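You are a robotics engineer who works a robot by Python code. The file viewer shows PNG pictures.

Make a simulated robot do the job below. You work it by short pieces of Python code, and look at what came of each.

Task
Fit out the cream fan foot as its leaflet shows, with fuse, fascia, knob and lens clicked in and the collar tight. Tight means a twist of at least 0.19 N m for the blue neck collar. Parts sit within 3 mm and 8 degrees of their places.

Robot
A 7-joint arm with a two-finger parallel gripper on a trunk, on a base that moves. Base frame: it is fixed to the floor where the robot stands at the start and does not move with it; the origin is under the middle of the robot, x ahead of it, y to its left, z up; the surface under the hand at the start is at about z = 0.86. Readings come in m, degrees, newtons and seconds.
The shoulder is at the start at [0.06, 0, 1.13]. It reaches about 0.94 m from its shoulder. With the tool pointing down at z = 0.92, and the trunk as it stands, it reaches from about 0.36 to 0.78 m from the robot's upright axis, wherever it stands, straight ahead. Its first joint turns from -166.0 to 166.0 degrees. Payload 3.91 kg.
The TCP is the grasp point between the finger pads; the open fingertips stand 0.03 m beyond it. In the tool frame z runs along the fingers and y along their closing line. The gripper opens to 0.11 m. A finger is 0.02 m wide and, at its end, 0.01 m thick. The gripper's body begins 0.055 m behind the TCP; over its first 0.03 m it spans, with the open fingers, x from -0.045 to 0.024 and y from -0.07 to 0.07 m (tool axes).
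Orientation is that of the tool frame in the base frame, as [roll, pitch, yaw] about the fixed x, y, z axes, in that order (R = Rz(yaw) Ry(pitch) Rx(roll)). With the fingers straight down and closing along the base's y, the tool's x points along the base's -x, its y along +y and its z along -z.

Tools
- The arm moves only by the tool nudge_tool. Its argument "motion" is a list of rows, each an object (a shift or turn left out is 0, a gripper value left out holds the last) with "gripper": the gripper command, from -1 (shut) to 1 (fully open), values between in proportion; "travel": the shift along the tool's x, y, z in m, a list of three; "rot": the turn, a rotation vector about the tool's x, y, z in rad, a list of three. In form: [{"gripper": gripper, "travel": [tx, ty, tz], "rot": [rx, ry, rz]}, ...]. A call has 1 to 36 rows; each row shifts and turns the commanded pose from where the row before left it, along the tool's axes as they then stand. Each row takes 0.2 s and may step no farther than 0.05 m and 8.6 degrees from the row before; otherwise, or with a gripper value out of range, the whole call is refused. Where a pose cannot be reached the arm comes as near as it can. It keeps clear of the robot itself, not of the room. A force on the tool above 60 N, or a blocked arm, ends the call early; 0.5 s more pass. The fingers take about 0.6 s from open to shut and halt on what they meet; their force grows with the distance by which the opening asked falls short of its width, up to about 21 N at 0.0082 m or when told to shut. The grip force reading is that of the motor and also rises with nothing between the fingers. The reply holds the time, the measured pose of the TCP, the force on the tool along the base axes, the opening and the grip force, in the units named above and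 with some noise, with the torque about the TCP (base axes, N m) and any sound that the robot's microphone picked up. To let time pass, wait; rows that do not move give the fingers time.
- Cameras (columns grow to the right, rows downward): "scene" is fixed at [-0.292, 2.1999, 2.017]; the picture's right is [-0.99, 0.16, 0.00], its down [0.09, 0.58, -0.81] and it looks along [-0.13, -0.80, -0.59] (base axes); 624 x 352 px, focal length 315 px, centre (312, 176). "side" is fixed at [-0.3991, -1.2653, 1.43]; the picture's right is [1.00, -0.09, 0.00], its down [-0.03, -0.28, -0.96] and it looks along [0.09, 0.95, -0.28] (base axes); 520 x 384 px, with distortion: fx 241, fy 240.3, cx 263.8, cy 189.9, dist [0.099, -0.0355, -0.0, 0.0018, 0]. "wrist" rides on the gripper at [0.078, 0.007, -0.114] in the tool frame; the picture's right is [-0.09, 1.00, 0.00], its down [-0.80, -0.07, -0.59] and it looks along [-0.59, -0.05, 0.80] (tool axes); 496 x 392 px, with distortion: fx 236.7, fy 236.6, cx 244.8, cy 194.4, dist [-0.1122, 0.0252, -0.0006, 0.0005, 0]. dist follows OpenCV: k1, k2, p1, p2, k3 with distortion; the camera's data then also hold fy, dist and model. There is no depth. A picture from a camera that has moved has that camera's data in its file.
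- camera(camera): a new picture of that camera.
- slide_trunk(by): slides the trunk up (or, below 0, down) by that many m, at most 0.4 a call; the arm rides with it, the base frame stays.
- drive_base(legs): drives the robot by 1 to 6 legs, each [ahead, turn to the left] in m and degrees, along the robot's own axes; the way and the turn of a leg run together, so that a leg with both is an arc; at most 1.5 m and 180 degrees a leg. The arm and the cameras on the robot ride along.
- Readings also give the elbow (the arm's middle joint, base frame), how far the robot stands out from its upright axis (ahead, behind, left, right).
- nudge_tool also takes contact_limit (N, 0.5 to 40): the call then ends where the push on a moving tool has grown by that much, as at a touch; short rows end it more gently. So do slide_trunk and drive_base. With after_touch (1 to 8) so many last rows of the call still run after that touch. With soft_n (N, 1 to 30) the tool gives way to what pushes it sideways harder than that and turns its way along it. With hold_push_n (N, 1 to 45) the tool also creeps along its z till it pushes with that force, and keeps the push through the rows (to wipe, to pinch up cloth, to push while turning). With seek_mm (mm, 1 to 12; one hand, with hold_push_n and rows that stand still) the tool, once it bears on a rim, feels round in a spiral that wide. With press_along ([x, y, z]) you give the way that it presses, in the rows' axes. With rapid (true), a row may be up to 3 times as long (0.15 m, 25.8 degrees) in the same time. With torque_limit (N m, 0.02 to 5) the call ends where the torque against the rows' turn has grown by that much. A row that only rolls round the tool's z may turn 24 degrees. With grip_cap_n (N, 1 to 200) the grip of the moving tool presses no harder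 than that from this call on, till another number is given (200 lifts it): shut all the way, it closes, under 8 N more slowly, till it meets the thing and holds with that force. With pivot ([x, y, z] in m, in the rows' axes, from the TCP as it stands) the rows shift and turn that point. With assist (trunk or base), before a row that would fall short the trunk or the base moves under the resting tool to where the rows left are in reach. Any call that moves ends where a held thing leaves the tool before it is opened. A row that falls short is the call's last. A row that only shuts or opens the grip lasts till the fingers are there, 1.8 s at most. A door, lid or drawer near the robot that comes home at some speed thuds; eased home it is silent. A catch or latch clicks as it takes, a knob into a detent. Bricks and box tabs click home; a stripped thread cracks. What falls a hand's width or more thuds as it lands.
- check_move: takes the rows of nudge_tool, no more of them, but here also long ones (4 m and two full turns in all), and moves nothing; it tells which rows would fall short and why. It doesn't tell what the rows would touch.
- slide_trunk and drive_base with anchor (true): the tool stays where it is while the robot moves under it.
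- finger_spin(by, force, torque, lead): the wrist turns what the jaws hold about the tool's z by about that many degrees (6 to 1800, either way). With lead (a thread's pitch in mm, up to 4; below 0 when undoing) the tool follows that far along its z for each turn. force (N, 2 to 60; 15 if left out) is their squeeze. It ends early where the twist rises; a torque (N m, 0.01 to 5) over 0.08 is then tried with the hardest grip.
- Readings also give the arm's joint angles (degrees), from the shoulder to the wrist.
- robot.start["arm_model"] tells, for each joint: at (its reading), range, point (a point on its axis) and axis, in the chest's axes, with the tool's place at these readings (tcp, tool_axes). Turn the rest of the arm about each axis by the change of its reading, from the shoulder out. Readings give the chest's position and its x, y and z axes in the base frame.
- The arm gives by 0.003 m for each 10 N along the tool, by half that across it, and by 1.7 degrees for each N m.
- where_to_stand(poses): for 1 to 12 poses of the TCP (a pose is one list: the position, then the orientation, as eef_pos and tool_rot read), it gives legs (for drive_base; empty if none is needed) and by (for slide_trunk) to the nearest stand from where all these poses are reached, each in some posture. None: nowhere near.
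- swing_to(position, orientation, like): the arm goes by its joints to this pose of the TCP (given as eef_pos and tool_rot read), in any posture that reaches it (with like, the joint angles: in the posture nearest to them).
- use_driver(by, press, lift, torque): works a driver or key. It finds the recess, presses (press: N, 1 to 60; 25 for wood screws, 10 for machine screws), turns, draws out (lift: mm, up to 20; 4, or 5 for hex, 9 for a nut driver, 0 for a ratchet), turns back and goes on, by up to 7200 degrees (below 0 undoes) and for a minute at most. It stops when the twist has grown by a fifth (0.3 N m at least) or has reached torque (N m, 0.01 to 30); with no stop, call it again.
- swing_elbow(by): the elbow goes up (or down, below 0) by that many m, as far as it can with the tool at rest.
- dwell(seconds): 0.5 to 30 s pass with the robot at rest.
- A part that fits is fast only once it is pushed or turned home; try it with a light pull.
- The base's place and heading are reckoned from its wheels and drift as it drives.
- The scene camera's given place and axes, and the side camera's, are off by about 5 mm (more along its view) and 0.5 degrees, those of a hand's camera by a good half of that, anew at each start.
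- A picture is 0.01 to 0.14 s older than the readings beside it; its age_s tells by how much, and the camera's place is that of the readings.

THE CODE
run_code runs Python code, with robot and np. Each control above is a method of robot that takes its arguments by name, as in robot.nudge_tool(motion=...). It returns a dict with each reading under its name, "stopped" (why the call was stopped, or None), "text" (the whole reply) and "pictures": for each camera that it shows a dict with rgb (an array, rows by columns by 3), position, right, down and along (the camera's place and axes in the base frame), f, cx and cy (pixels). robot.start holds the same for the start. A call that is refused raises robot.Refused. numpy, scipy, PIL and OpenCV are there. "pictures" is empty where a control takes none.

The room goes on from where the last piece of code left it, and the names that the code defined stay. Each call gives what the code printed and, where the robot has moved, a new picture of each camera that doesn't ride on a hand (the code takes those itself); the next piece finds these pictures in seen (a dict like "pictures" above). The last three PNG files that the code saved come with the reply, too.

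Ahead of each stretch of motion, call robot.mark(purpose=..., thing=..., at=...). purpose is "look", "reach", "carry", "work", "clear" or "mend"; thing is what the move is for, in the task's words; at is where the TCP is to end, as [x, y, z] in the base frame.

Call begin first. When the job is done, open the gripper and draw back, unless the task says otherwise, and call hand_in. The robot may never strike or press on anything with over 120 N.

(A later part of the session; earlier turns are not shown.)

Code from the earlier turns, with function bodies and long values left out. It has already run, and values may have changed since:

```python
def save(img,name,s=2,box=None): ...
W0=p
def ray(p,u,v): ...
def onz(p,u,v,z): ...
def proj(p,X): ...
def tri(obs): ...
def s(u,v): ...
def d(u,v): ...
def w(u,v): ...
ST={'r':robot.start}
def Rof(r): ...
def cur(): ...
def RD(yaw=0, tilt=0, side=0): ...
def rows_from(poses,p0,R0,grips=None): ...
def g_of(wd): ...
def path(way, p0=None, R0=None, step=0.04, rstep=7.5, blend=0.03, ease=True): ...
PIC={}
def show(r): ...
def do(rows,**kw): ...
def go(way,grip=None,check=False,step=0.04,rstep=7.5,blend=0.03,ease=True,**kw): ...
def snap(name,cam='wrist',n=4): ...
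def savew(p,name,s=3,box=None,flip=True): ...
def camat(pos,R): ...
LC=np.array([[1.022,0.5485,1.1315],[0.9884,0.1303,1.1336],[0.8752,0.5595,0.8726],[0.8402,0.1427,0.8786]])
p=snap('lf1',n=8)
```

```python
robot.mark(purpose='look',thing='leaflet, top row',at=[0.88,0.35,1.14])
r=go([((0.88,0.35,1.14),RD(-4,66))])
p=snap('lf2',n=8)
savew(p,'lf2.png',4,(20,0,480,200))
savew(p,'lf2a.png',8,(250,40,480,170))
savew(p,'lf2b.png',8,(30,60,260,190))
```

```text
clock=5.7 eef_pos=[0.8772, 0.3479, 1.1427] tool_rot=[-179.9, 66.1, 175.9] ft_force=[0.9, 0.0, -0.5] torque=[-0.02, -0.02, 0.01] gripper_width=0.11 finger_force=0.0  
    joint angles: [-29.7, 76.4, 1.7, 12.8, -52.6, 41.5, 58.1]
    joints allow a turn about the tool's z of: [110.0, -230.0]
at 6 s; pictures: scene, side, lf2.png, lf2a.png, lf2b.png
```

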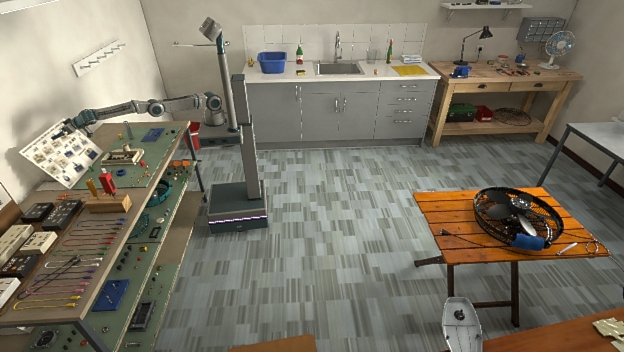

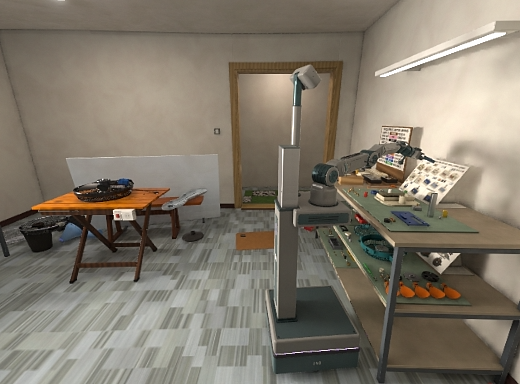

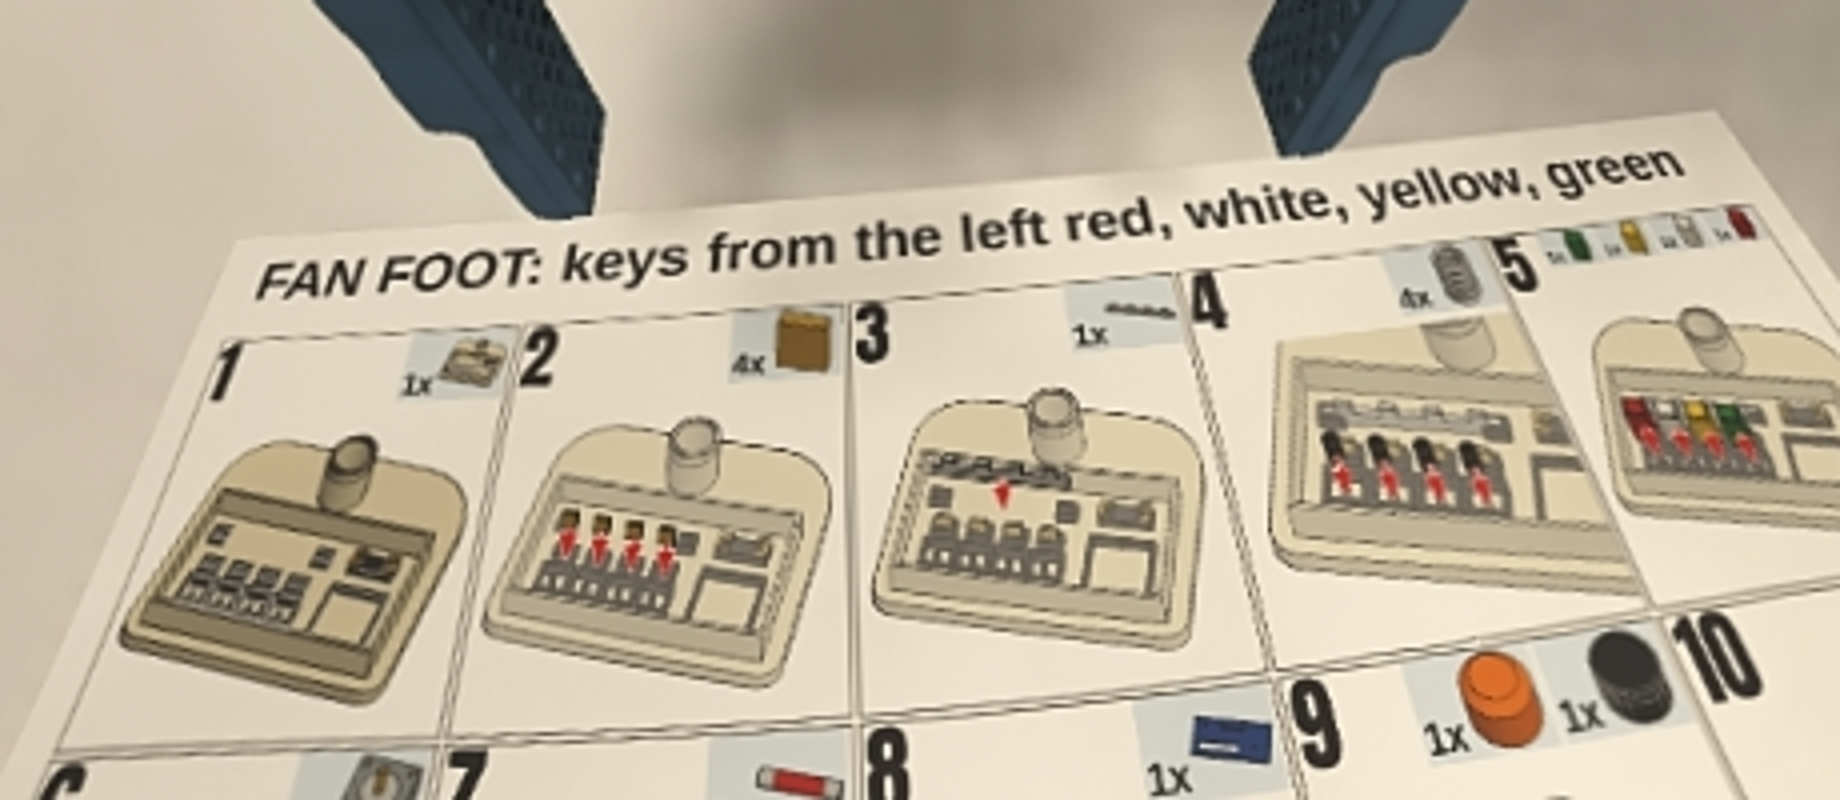

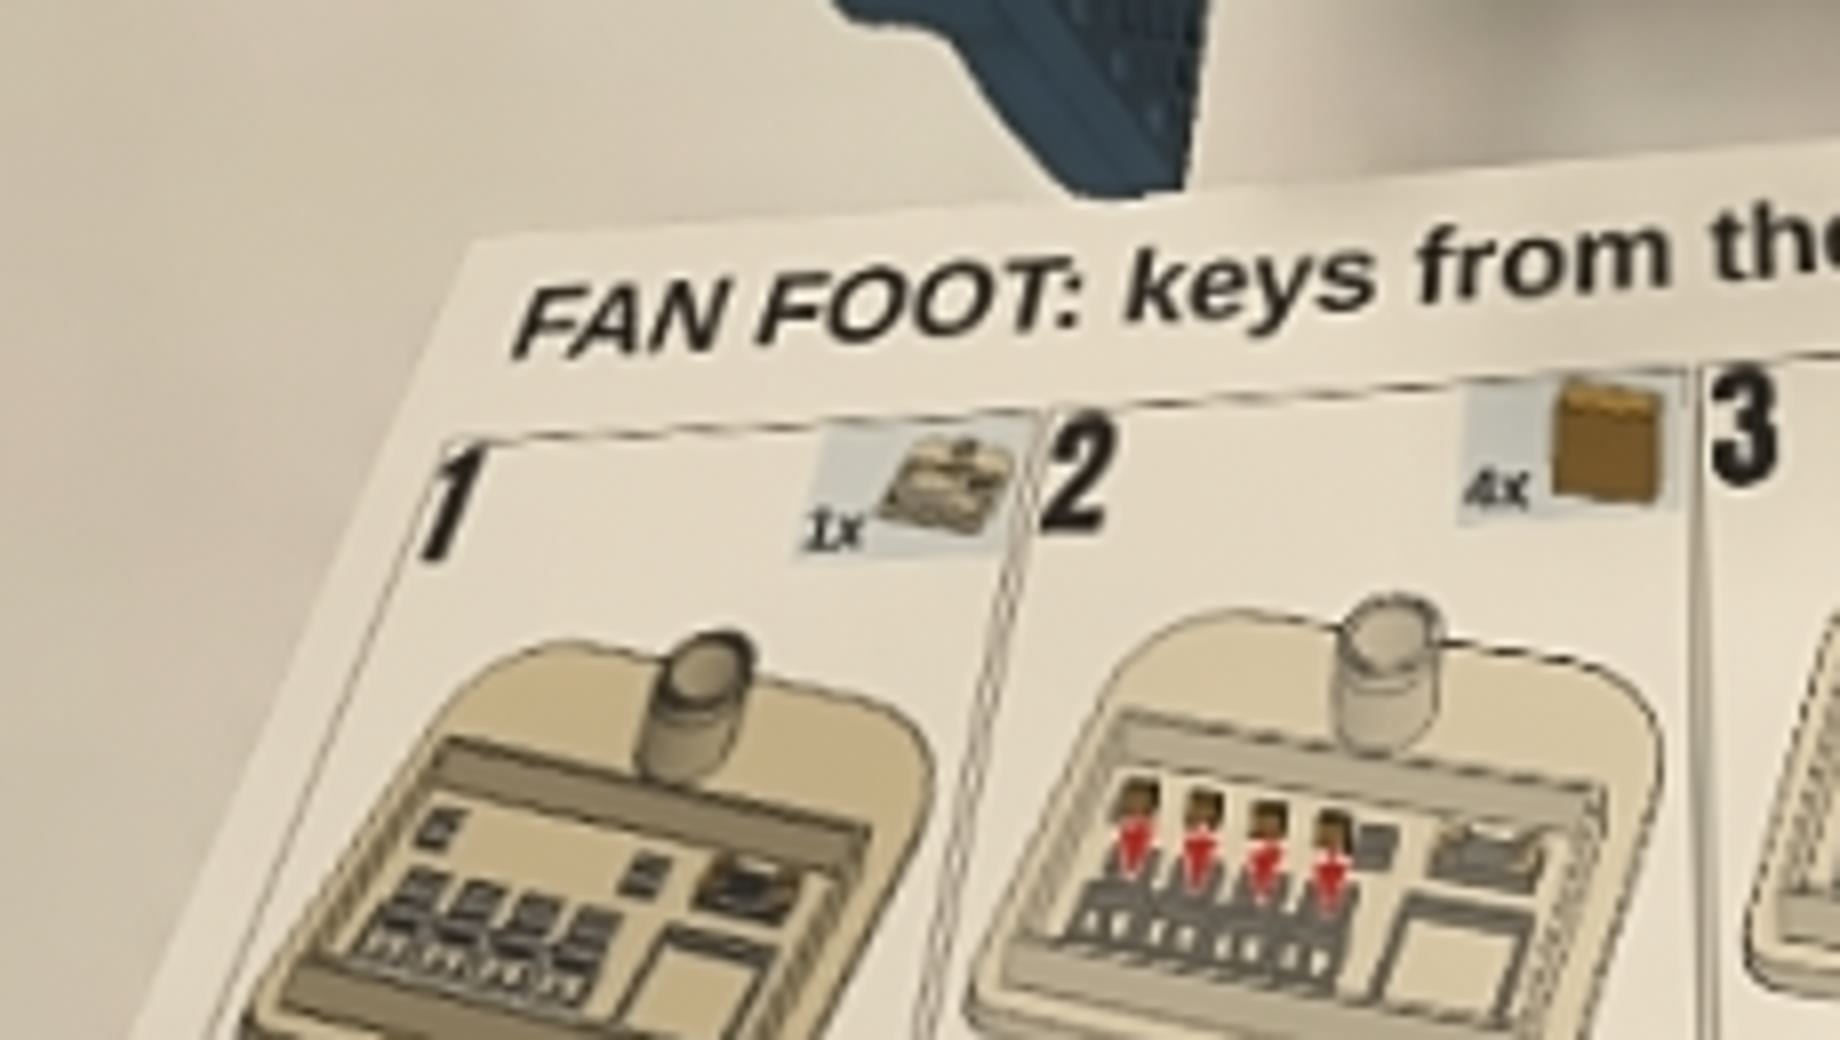

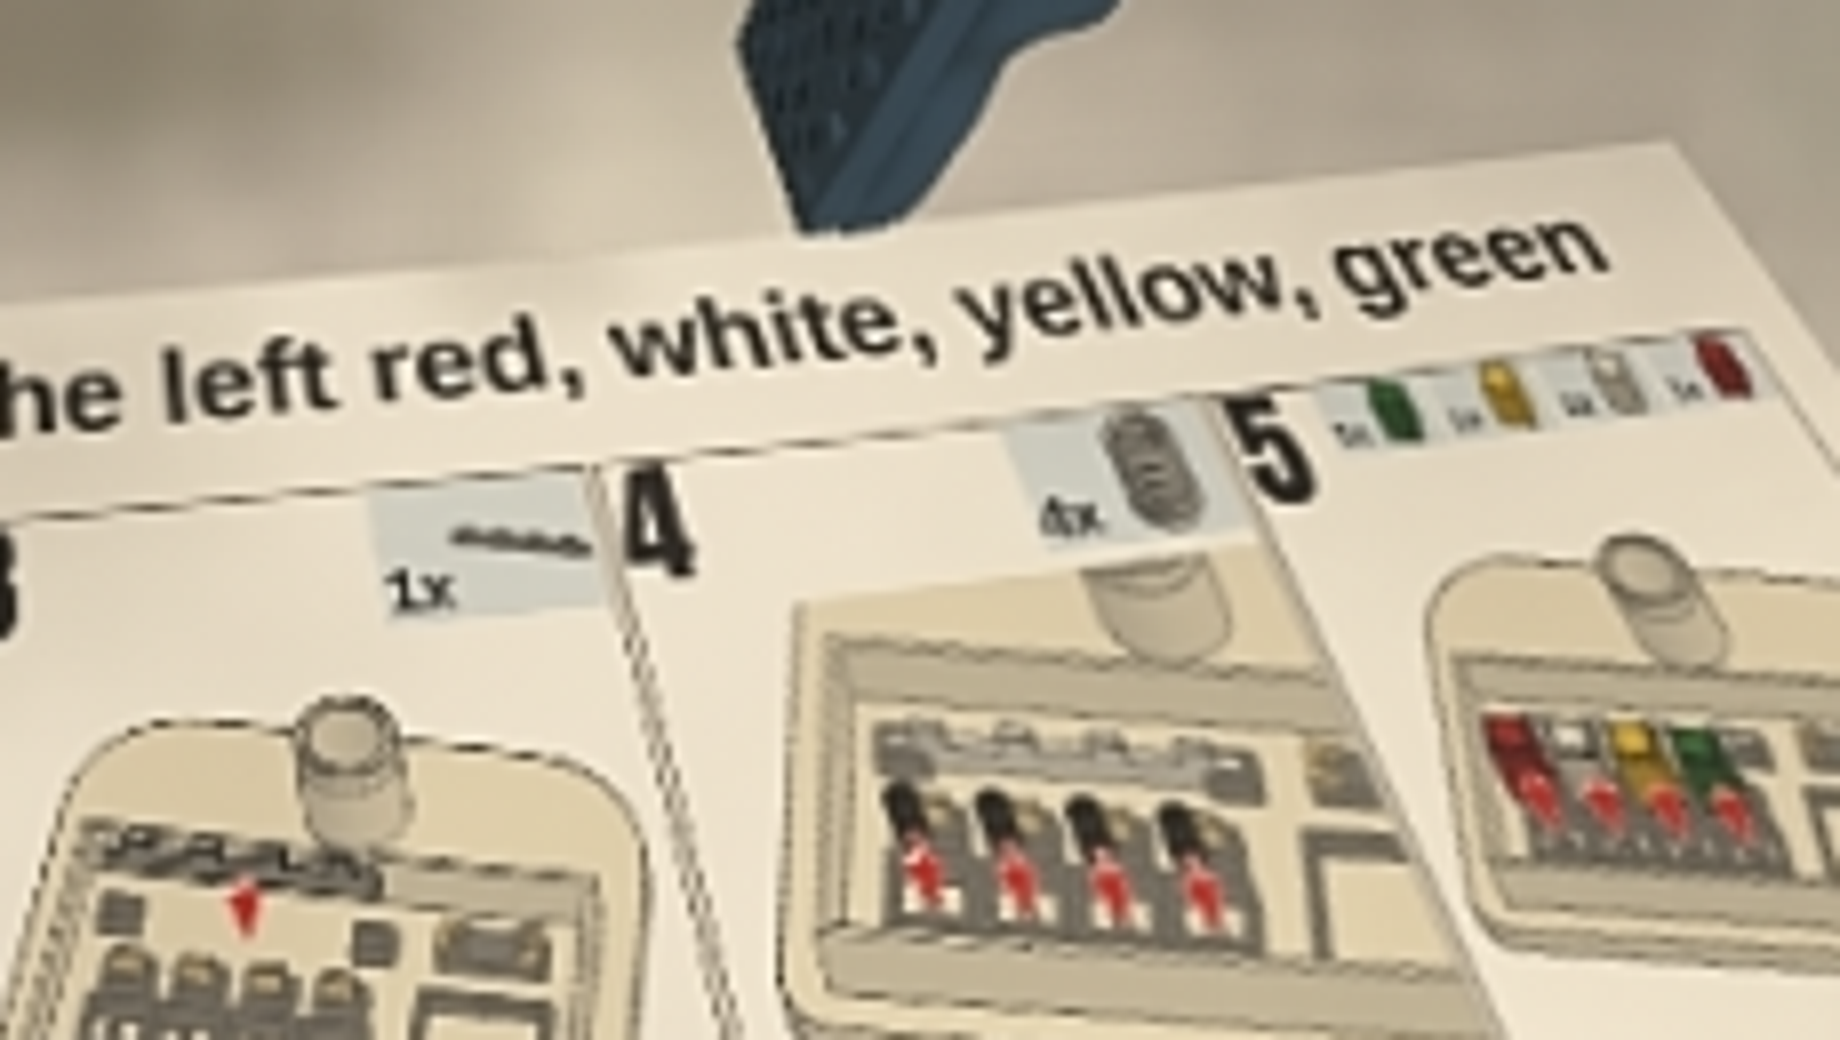

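```python
savew(PIC['lf2'],'a.png',12,(150,25,290,135))
savew(PIC['lf1'],'b.png',10,(260,60,420,155))
savew(PIC['ov1'],'c.png',9,(190,40,400,210),flip=False)
```

```text
at 6 s; pictures: a.png, b.png, c.png
```

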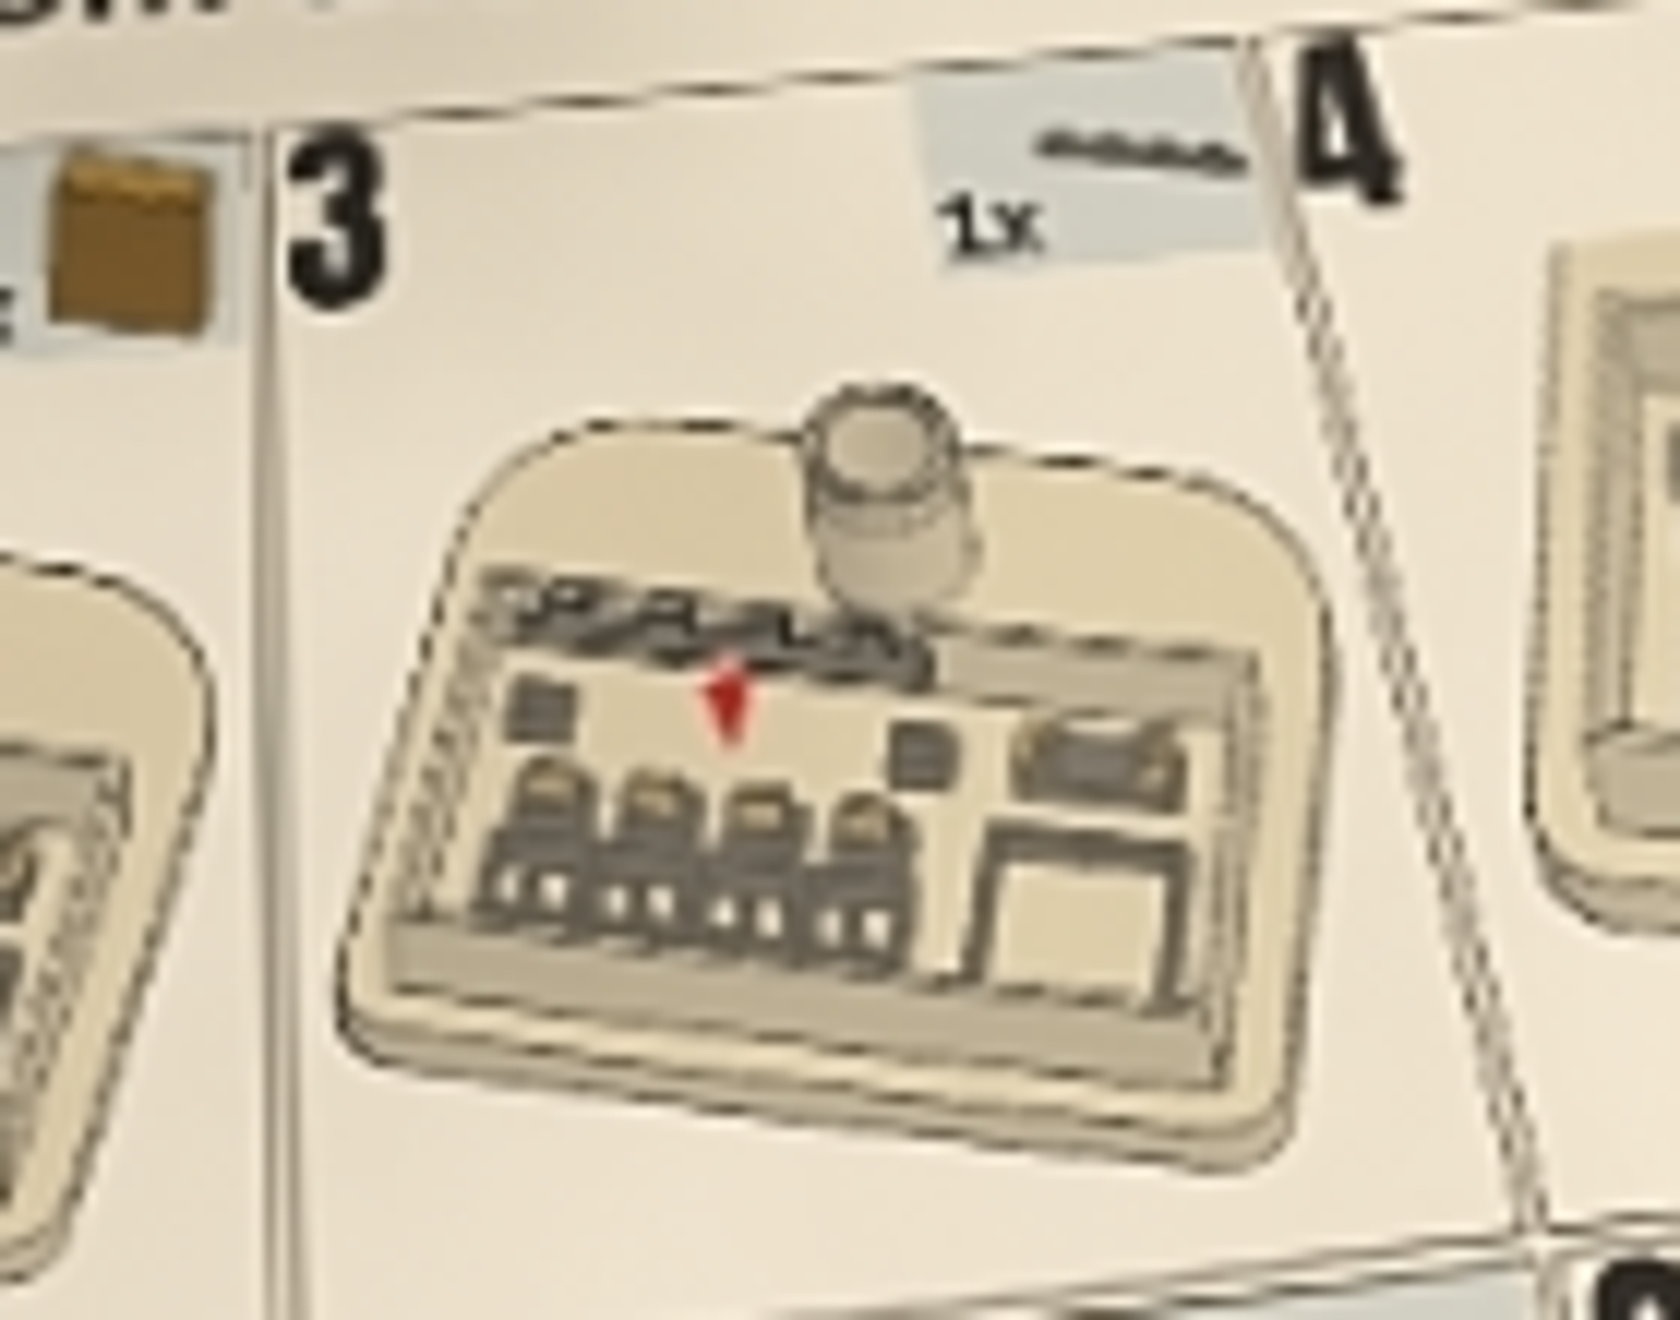

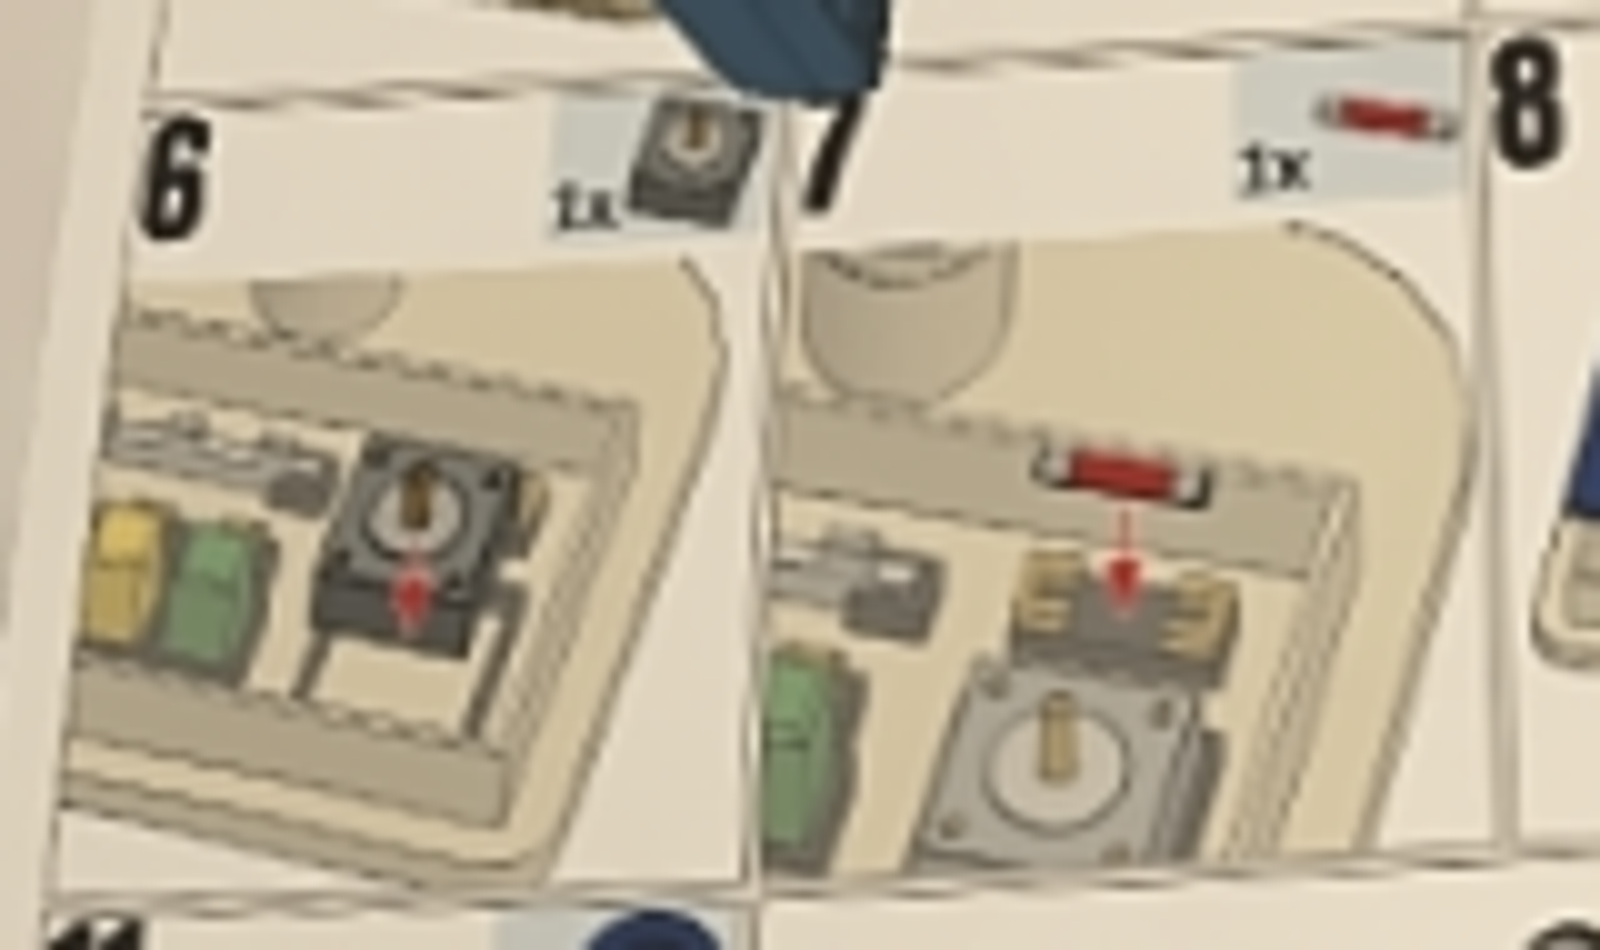

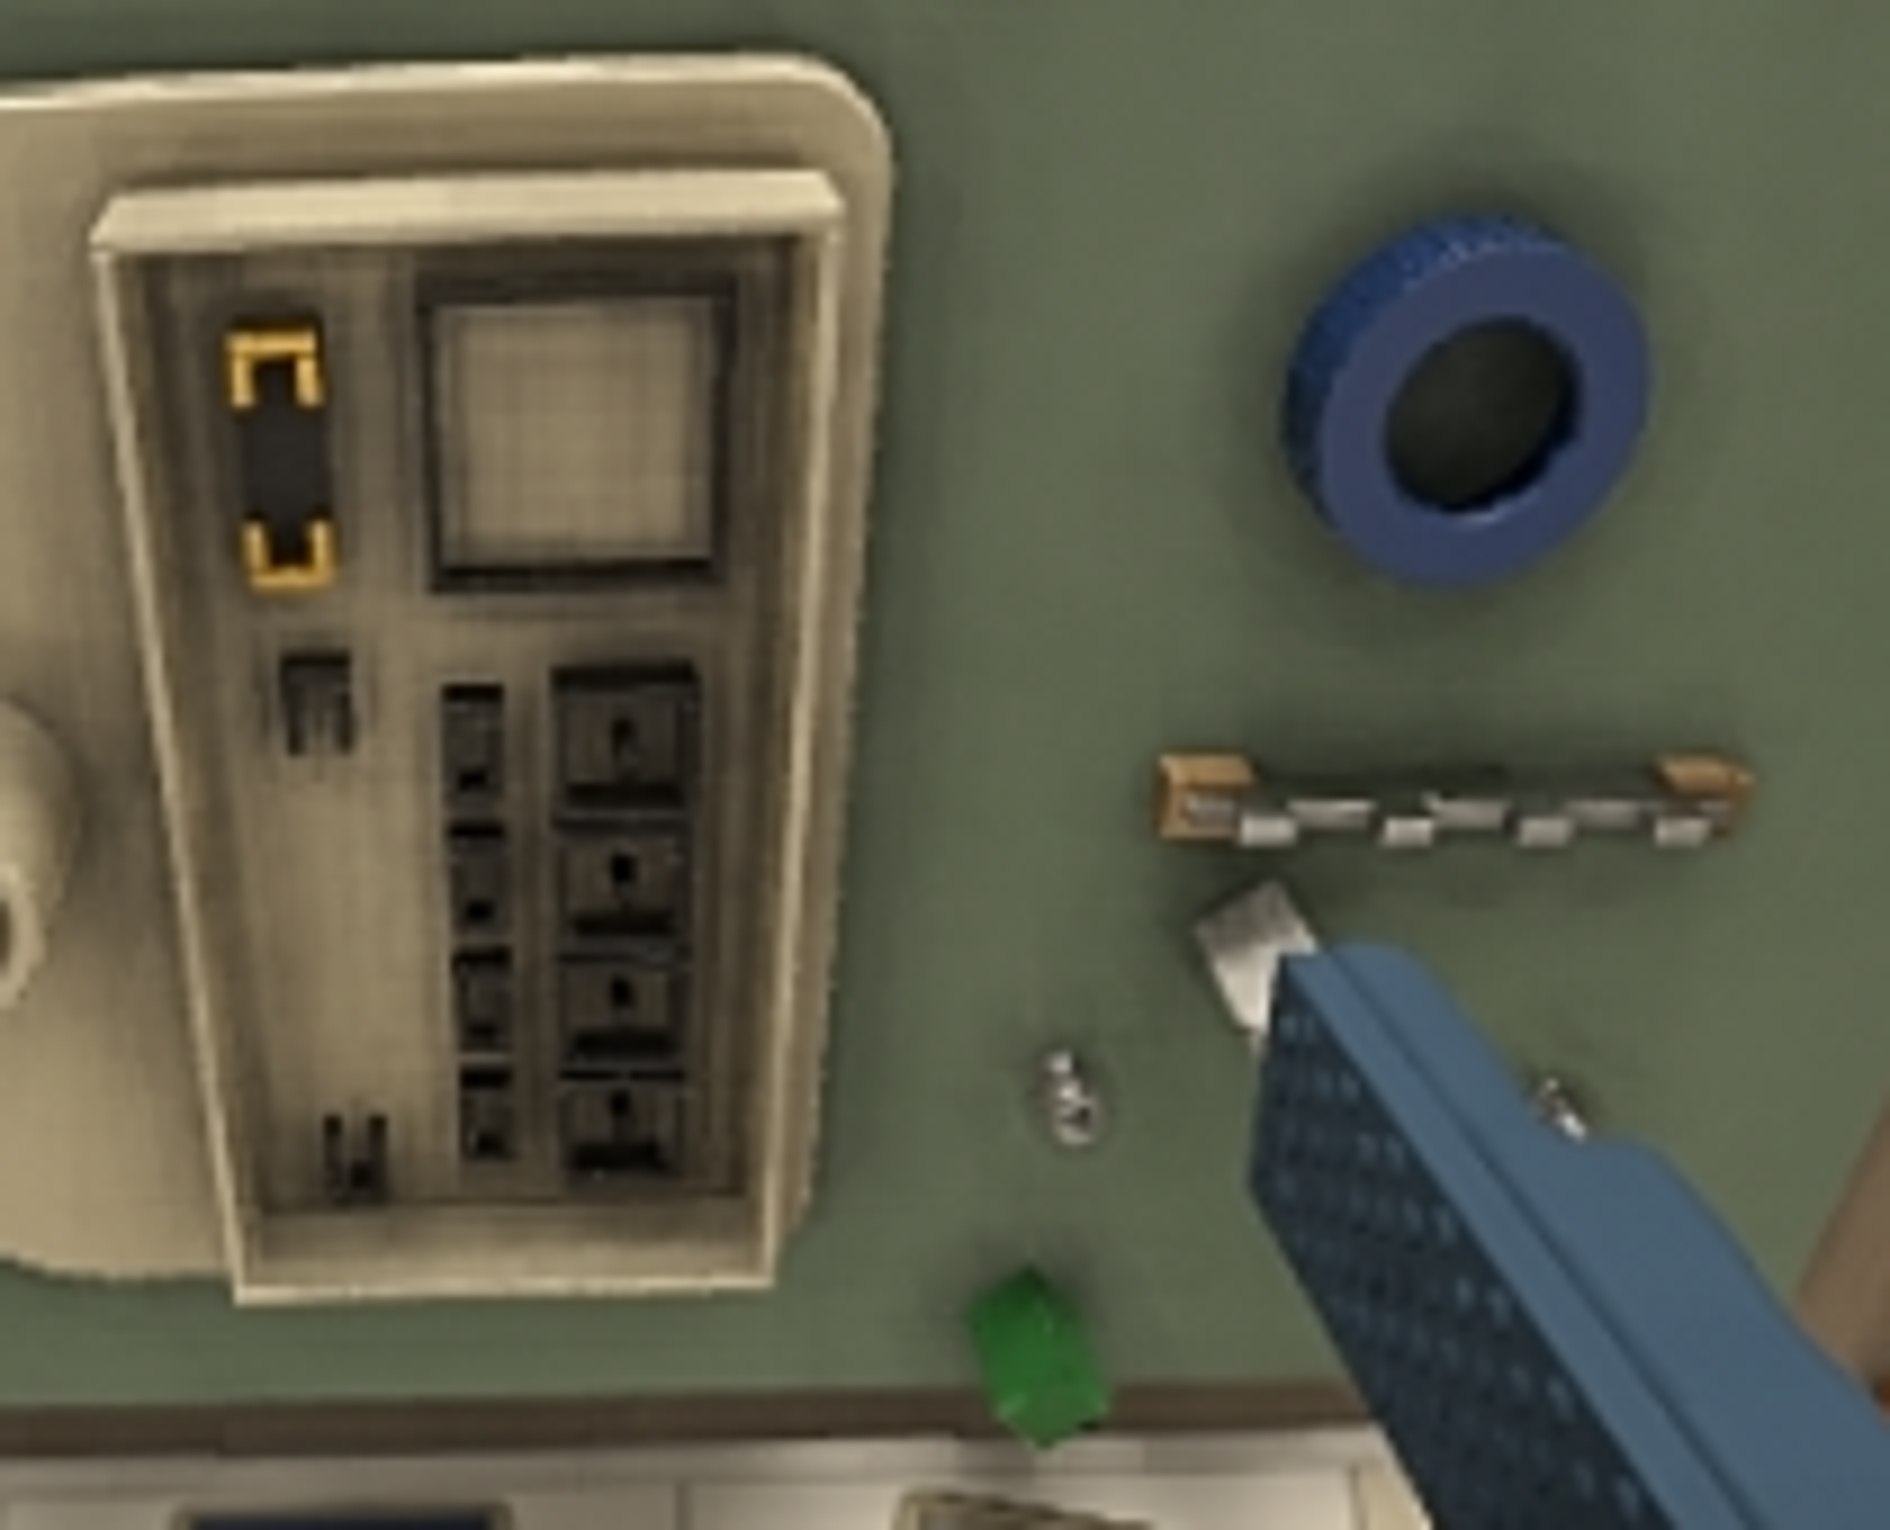

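```python
print(ST['r']['text'])
O=PIC['ov1']
def o(u,v,z): return onz(O,u/3.5-0.5,v/3.5-0.5,z)
parts=dict(timer=o(483,540,0.89),tube=o(152,728,1.01),yellow=o(340,685,0.905),green=o(1075,680,0.905),white=o(1160,520,0.9),sp1=o(1082,573,0.885),sp2=o(1273,572,0.885),bar=o(1235,460,0.885),collar=o(1240,300,0.89),red=o(1070,25,0.905),
 slot0=o(908,578,0.885),slot3=o(908,428,0.885),neck=o(632,497,0.935),peg1=o(1130,80,0.87),peg4=o(1511,95,0.87))
for k,v in parts.items(): print(k,v)
P=[list(parts[k][:2])+[0.93] for k in ['yellow','green','sp2','red']]+[[0.405,-0.067,0.92],[0.448,0.51,0.92],[0.473,0.408,0.92],[0.52,0.596,0.92],[0.694,-0.007,1.1]]
print(robot.where_to_stand(poses=[[float(x) for x in p]+[180,0,180] for p in P])['text'])
savew(W0,'a.png',12,(350,115,496,200),flip=False)
savew(W0,'b.png',10,(80,110,220,235),flip=False)
savew(PIC['ov1'],'c.png',10,(20,120,180,250),flip=False)
```

```text
clock: 5.7
eef_pos: [0.8772, 0.3479, 1.1427]
tool_rot: [-179.9, 66.1, 175.9]
ft_force: [0.9, 0.0, -0.5]
torque: [-0.02, -0.02, 0.01]
gripper_width: 0.11
finger_force: 0.0
joint angles: [-29.7, 76.4, 1.7, 12.8, -52.6, 41.5, 58.1]
elbow: [0.386, 0.1878, 1.1811]
joints allow a turn about the tool's z of: [110.0, -230.0]
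trunk travel left (down, up): [-0.575, 0.035]
robot x, y, heading: [-0.0, -0.0043, 0.1]
stands out: [0.914, 0.25, 0.423, 0.258]
chest position: [-0.001, 0.0003, 1.1294]
chest axes: [[1.0, 0.0, -0.0001], [0.0, 1.0, -0.0002], [0.0001, 0.0002, 1.0]]
timer [0.6868 0.0835 0.89  ]
tube [ 0.6856 -0.028   1.01  ]
yellow [ 0.7573 -0.0309  0.905 ]
green [0.8055 0.377  0.905 ]
white [0.7111 0.4137 0.9   ]
sp1 [0.7488 0.3816 0.885 ]
sp2 [0.7597 0.4843 0.885 ]
bar [0.691  0.4519 0.885 ]
collar [0.6133 0.4398 0.89  ]
red [0.5105 0.363  0.905 ]
slot0 [0.7411 0.2915 0.885 ]
slot3 [0.6584 0.2981 0.885 ]
neck [0.6504 0.1818 0.935 ]
peg1 [0.5323 0.3936 0.87  ]
peg4 [0.5475 0.5461 0.87  ]
legs: [[0.0, 71.6], [0.2372, 0.0], [0.0, -71.6]]
by: 0.0
at 6 s; pictures: scene, side, a.png, b.png, c.png
```

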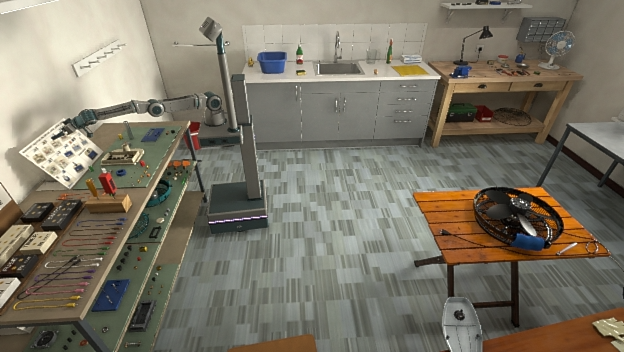

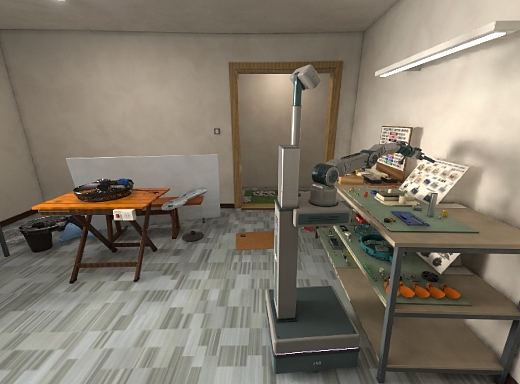

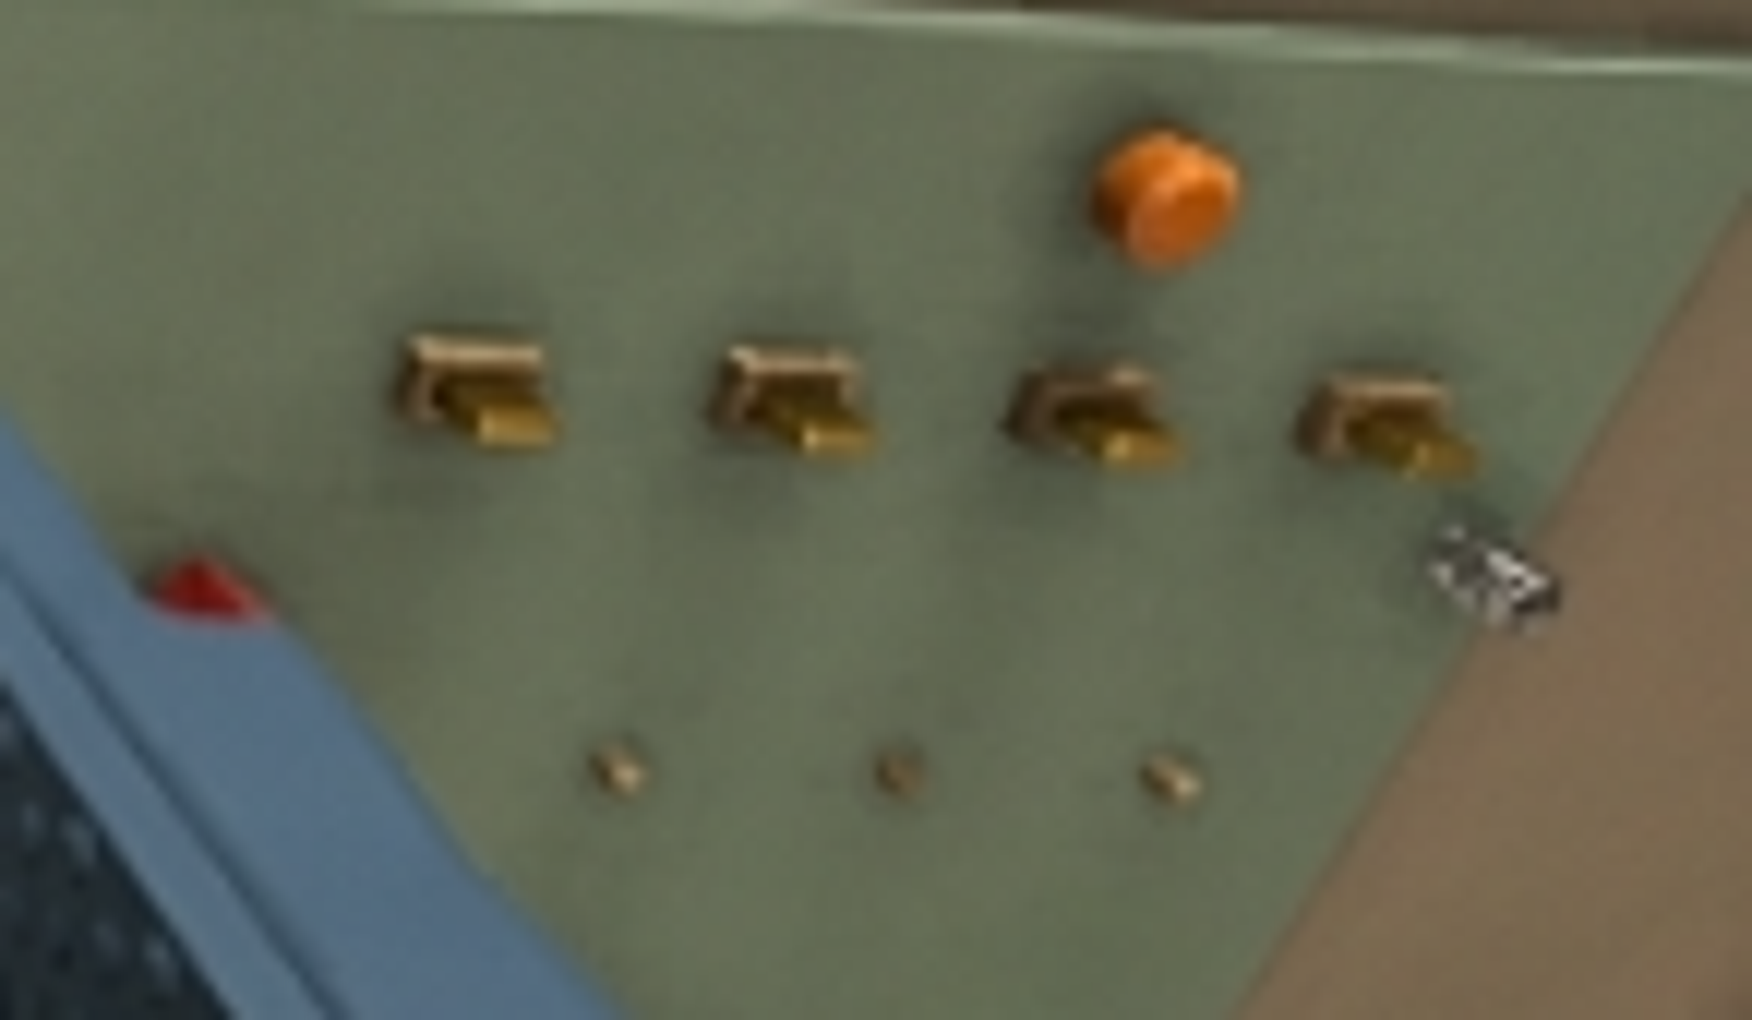

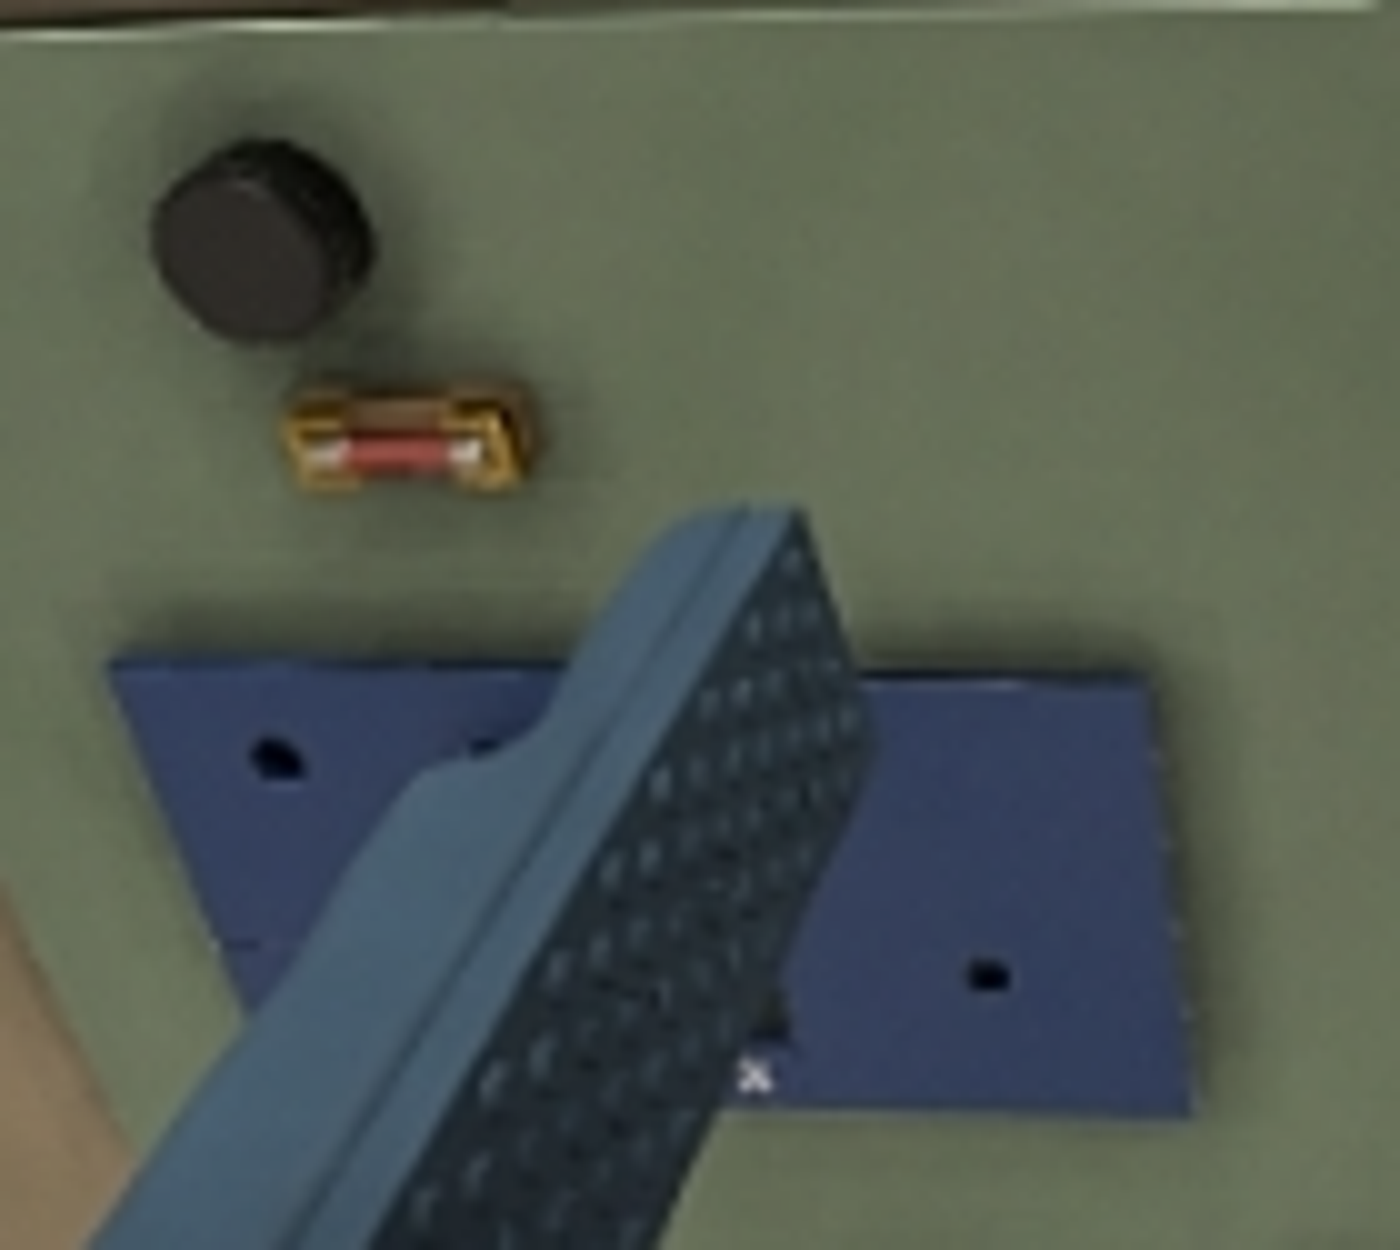

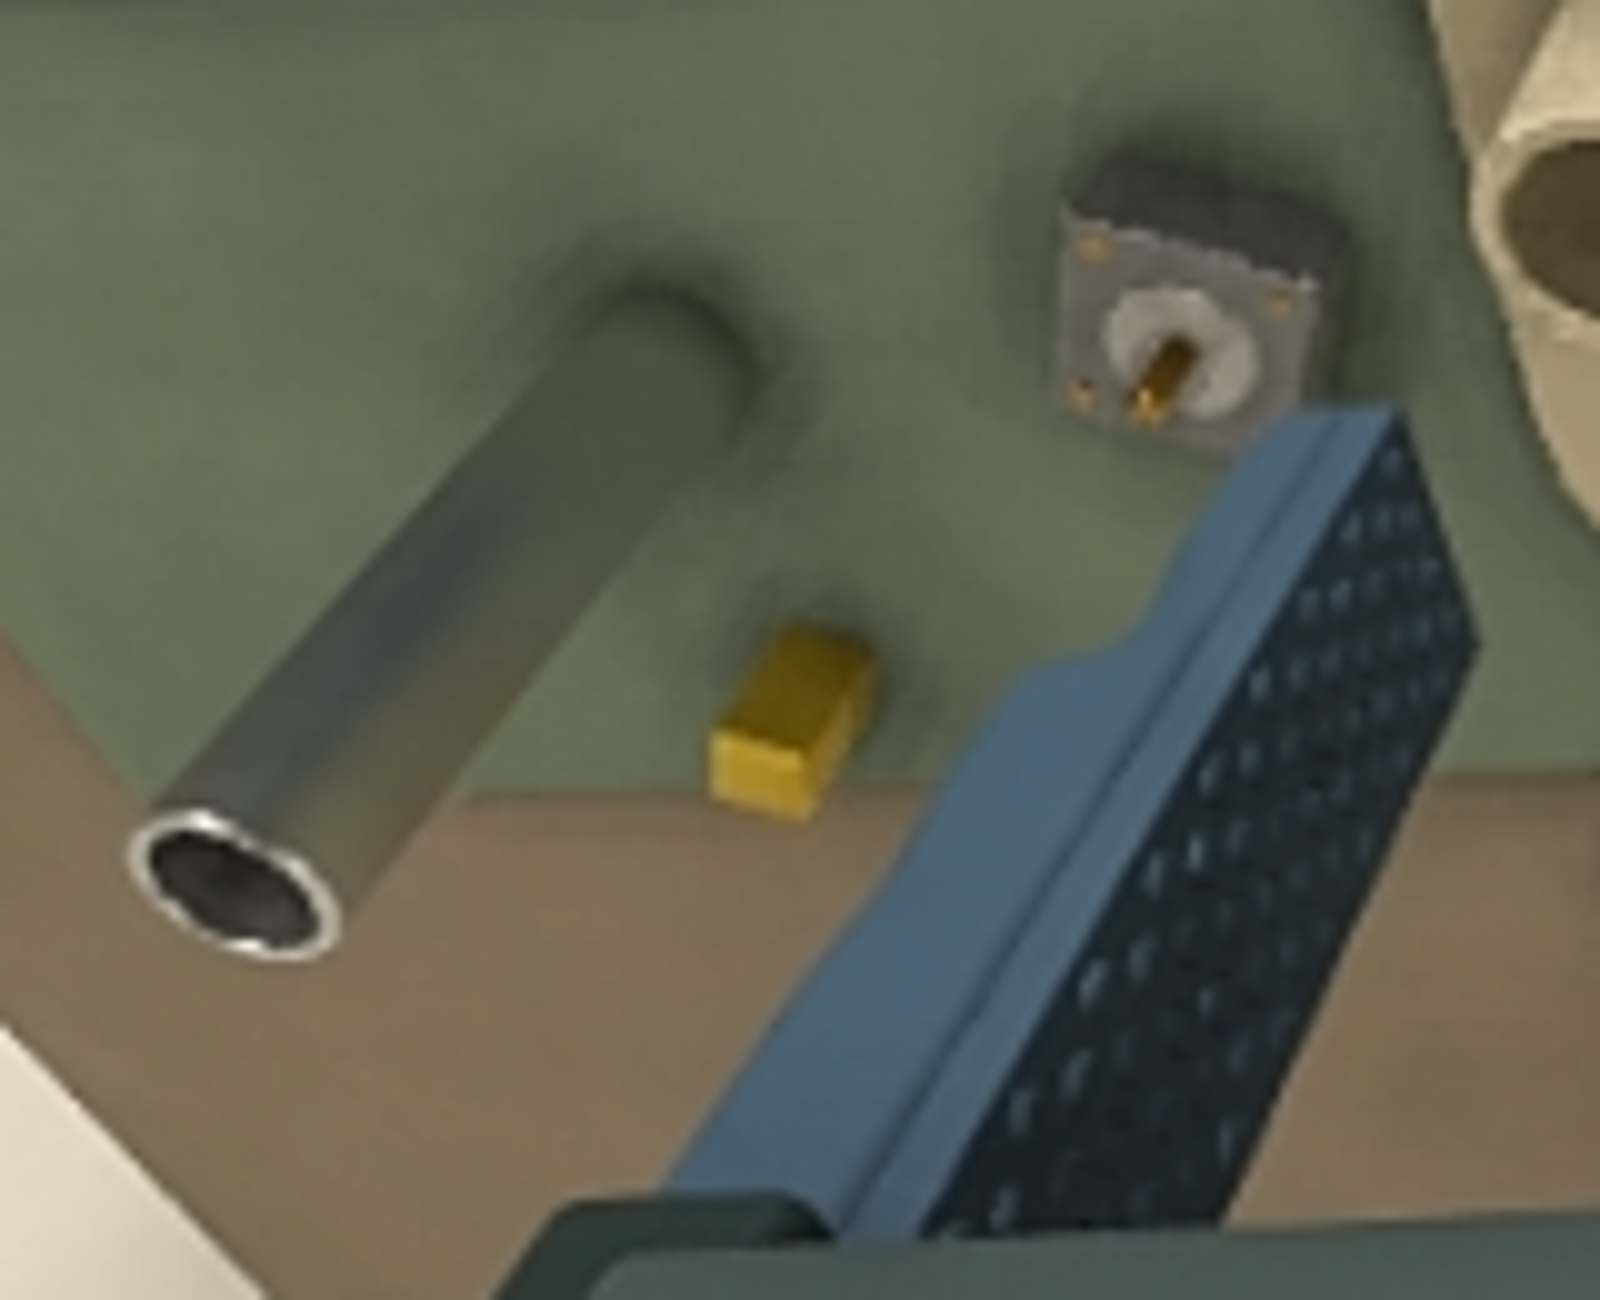

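```python
def drive_sim(legs,x=0,y=-0.004,h=0):
    n=np.array([0.995,-0.098]);worst=9
    for a,t in legs:
        for i in range(50):
            hh=np.radians(h+t/100);x+=a/50*np.cos(hh);y+=a/50*np.sin(hh);h+=t/50
            Rm=np.array([[np.cos(np.radians(h)),-np.sin(np.radians(h))],[np.sin(np.radians(h)),np.cos(np.radians(h))]])
            for c in [(0.25,0.258),(0.25,-0.258),(-0.25,0.258),(-0.25,-0.258)]:
                worst=min(worst,0.3346-n@(np.array([x,y])+Rm@c))
        print(round(x,3),round(y,3),round(h,1),'clear',round(worst,3))
LEGS=[[-0.21,78],[0.245,0],[0.20,-83.5],[0.02,0]]
drive_sim(LEGS)
robot.mark(purpose='clear',thing='leaflet',at=[0.40,0.22,1.14])
r=go([((0.66,0.31,1.17),RD(-20,22)),((0.40,0.22,1.14),RD(-90,0))],blend=0.06)
print(r['text'])
```

```text
-0.151 -0.126 78.0 clear 0.048
-0.1 0.113 78.0 clear 0.048
0.047 0.222 -5.5 clear 0.031
0.067 0.22 -5.5 clear 0.031
clock=9.7 eef_pos=[0.3998, 0.2189, 1.1381] tool_rot=[179.8, -0.2, 90.2] ft_force=[0.3, -1.0, -0.2] torque=[-0.03, -0.02, -0.02] gripper_width=0.11 finger_force=0.0  
    joint angles: [-23.3, 8.1, 10.4, 114.9, -1.7, 56.9, 124.2]
    joints allow a turn about the tool's z of: [50.0, -360.0]
clock: 9.7
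eef_pos: [0.3998, 0.2189, 1.1381]
tool_rot: [179.8, -0.2, 90.2]
ft_force: [0.3, -1.0, -0.2]
torque: [-0.03, -0.02, -0.02]
gripper_width: 0.11
finger_force: 0.0
joint angles: [-23.3, 8.1, 10.4, 114.9, -1.7, 56.9, 124.2]
elbow: [0.1404, 0.0431, 1.5014]
joints allow a turn about the tool's z of: [50.0, -360.0]
trunk travel left (down, up): [-0.575, 0.035]
robot x, y, heading: [-0.0, -0.0043, 0.1]
stands out: [0.47, 0.25, 0.323, 0.258]
chest position: [-0.0013, 0.0002, 1.1299]
chest axes: [[1.0, 0.0, 0.0001], [0.0, 1.0, -0.0001], [-0.0001, 0.0001, 1.0]]
at 10 s; pictures: scene, side
```

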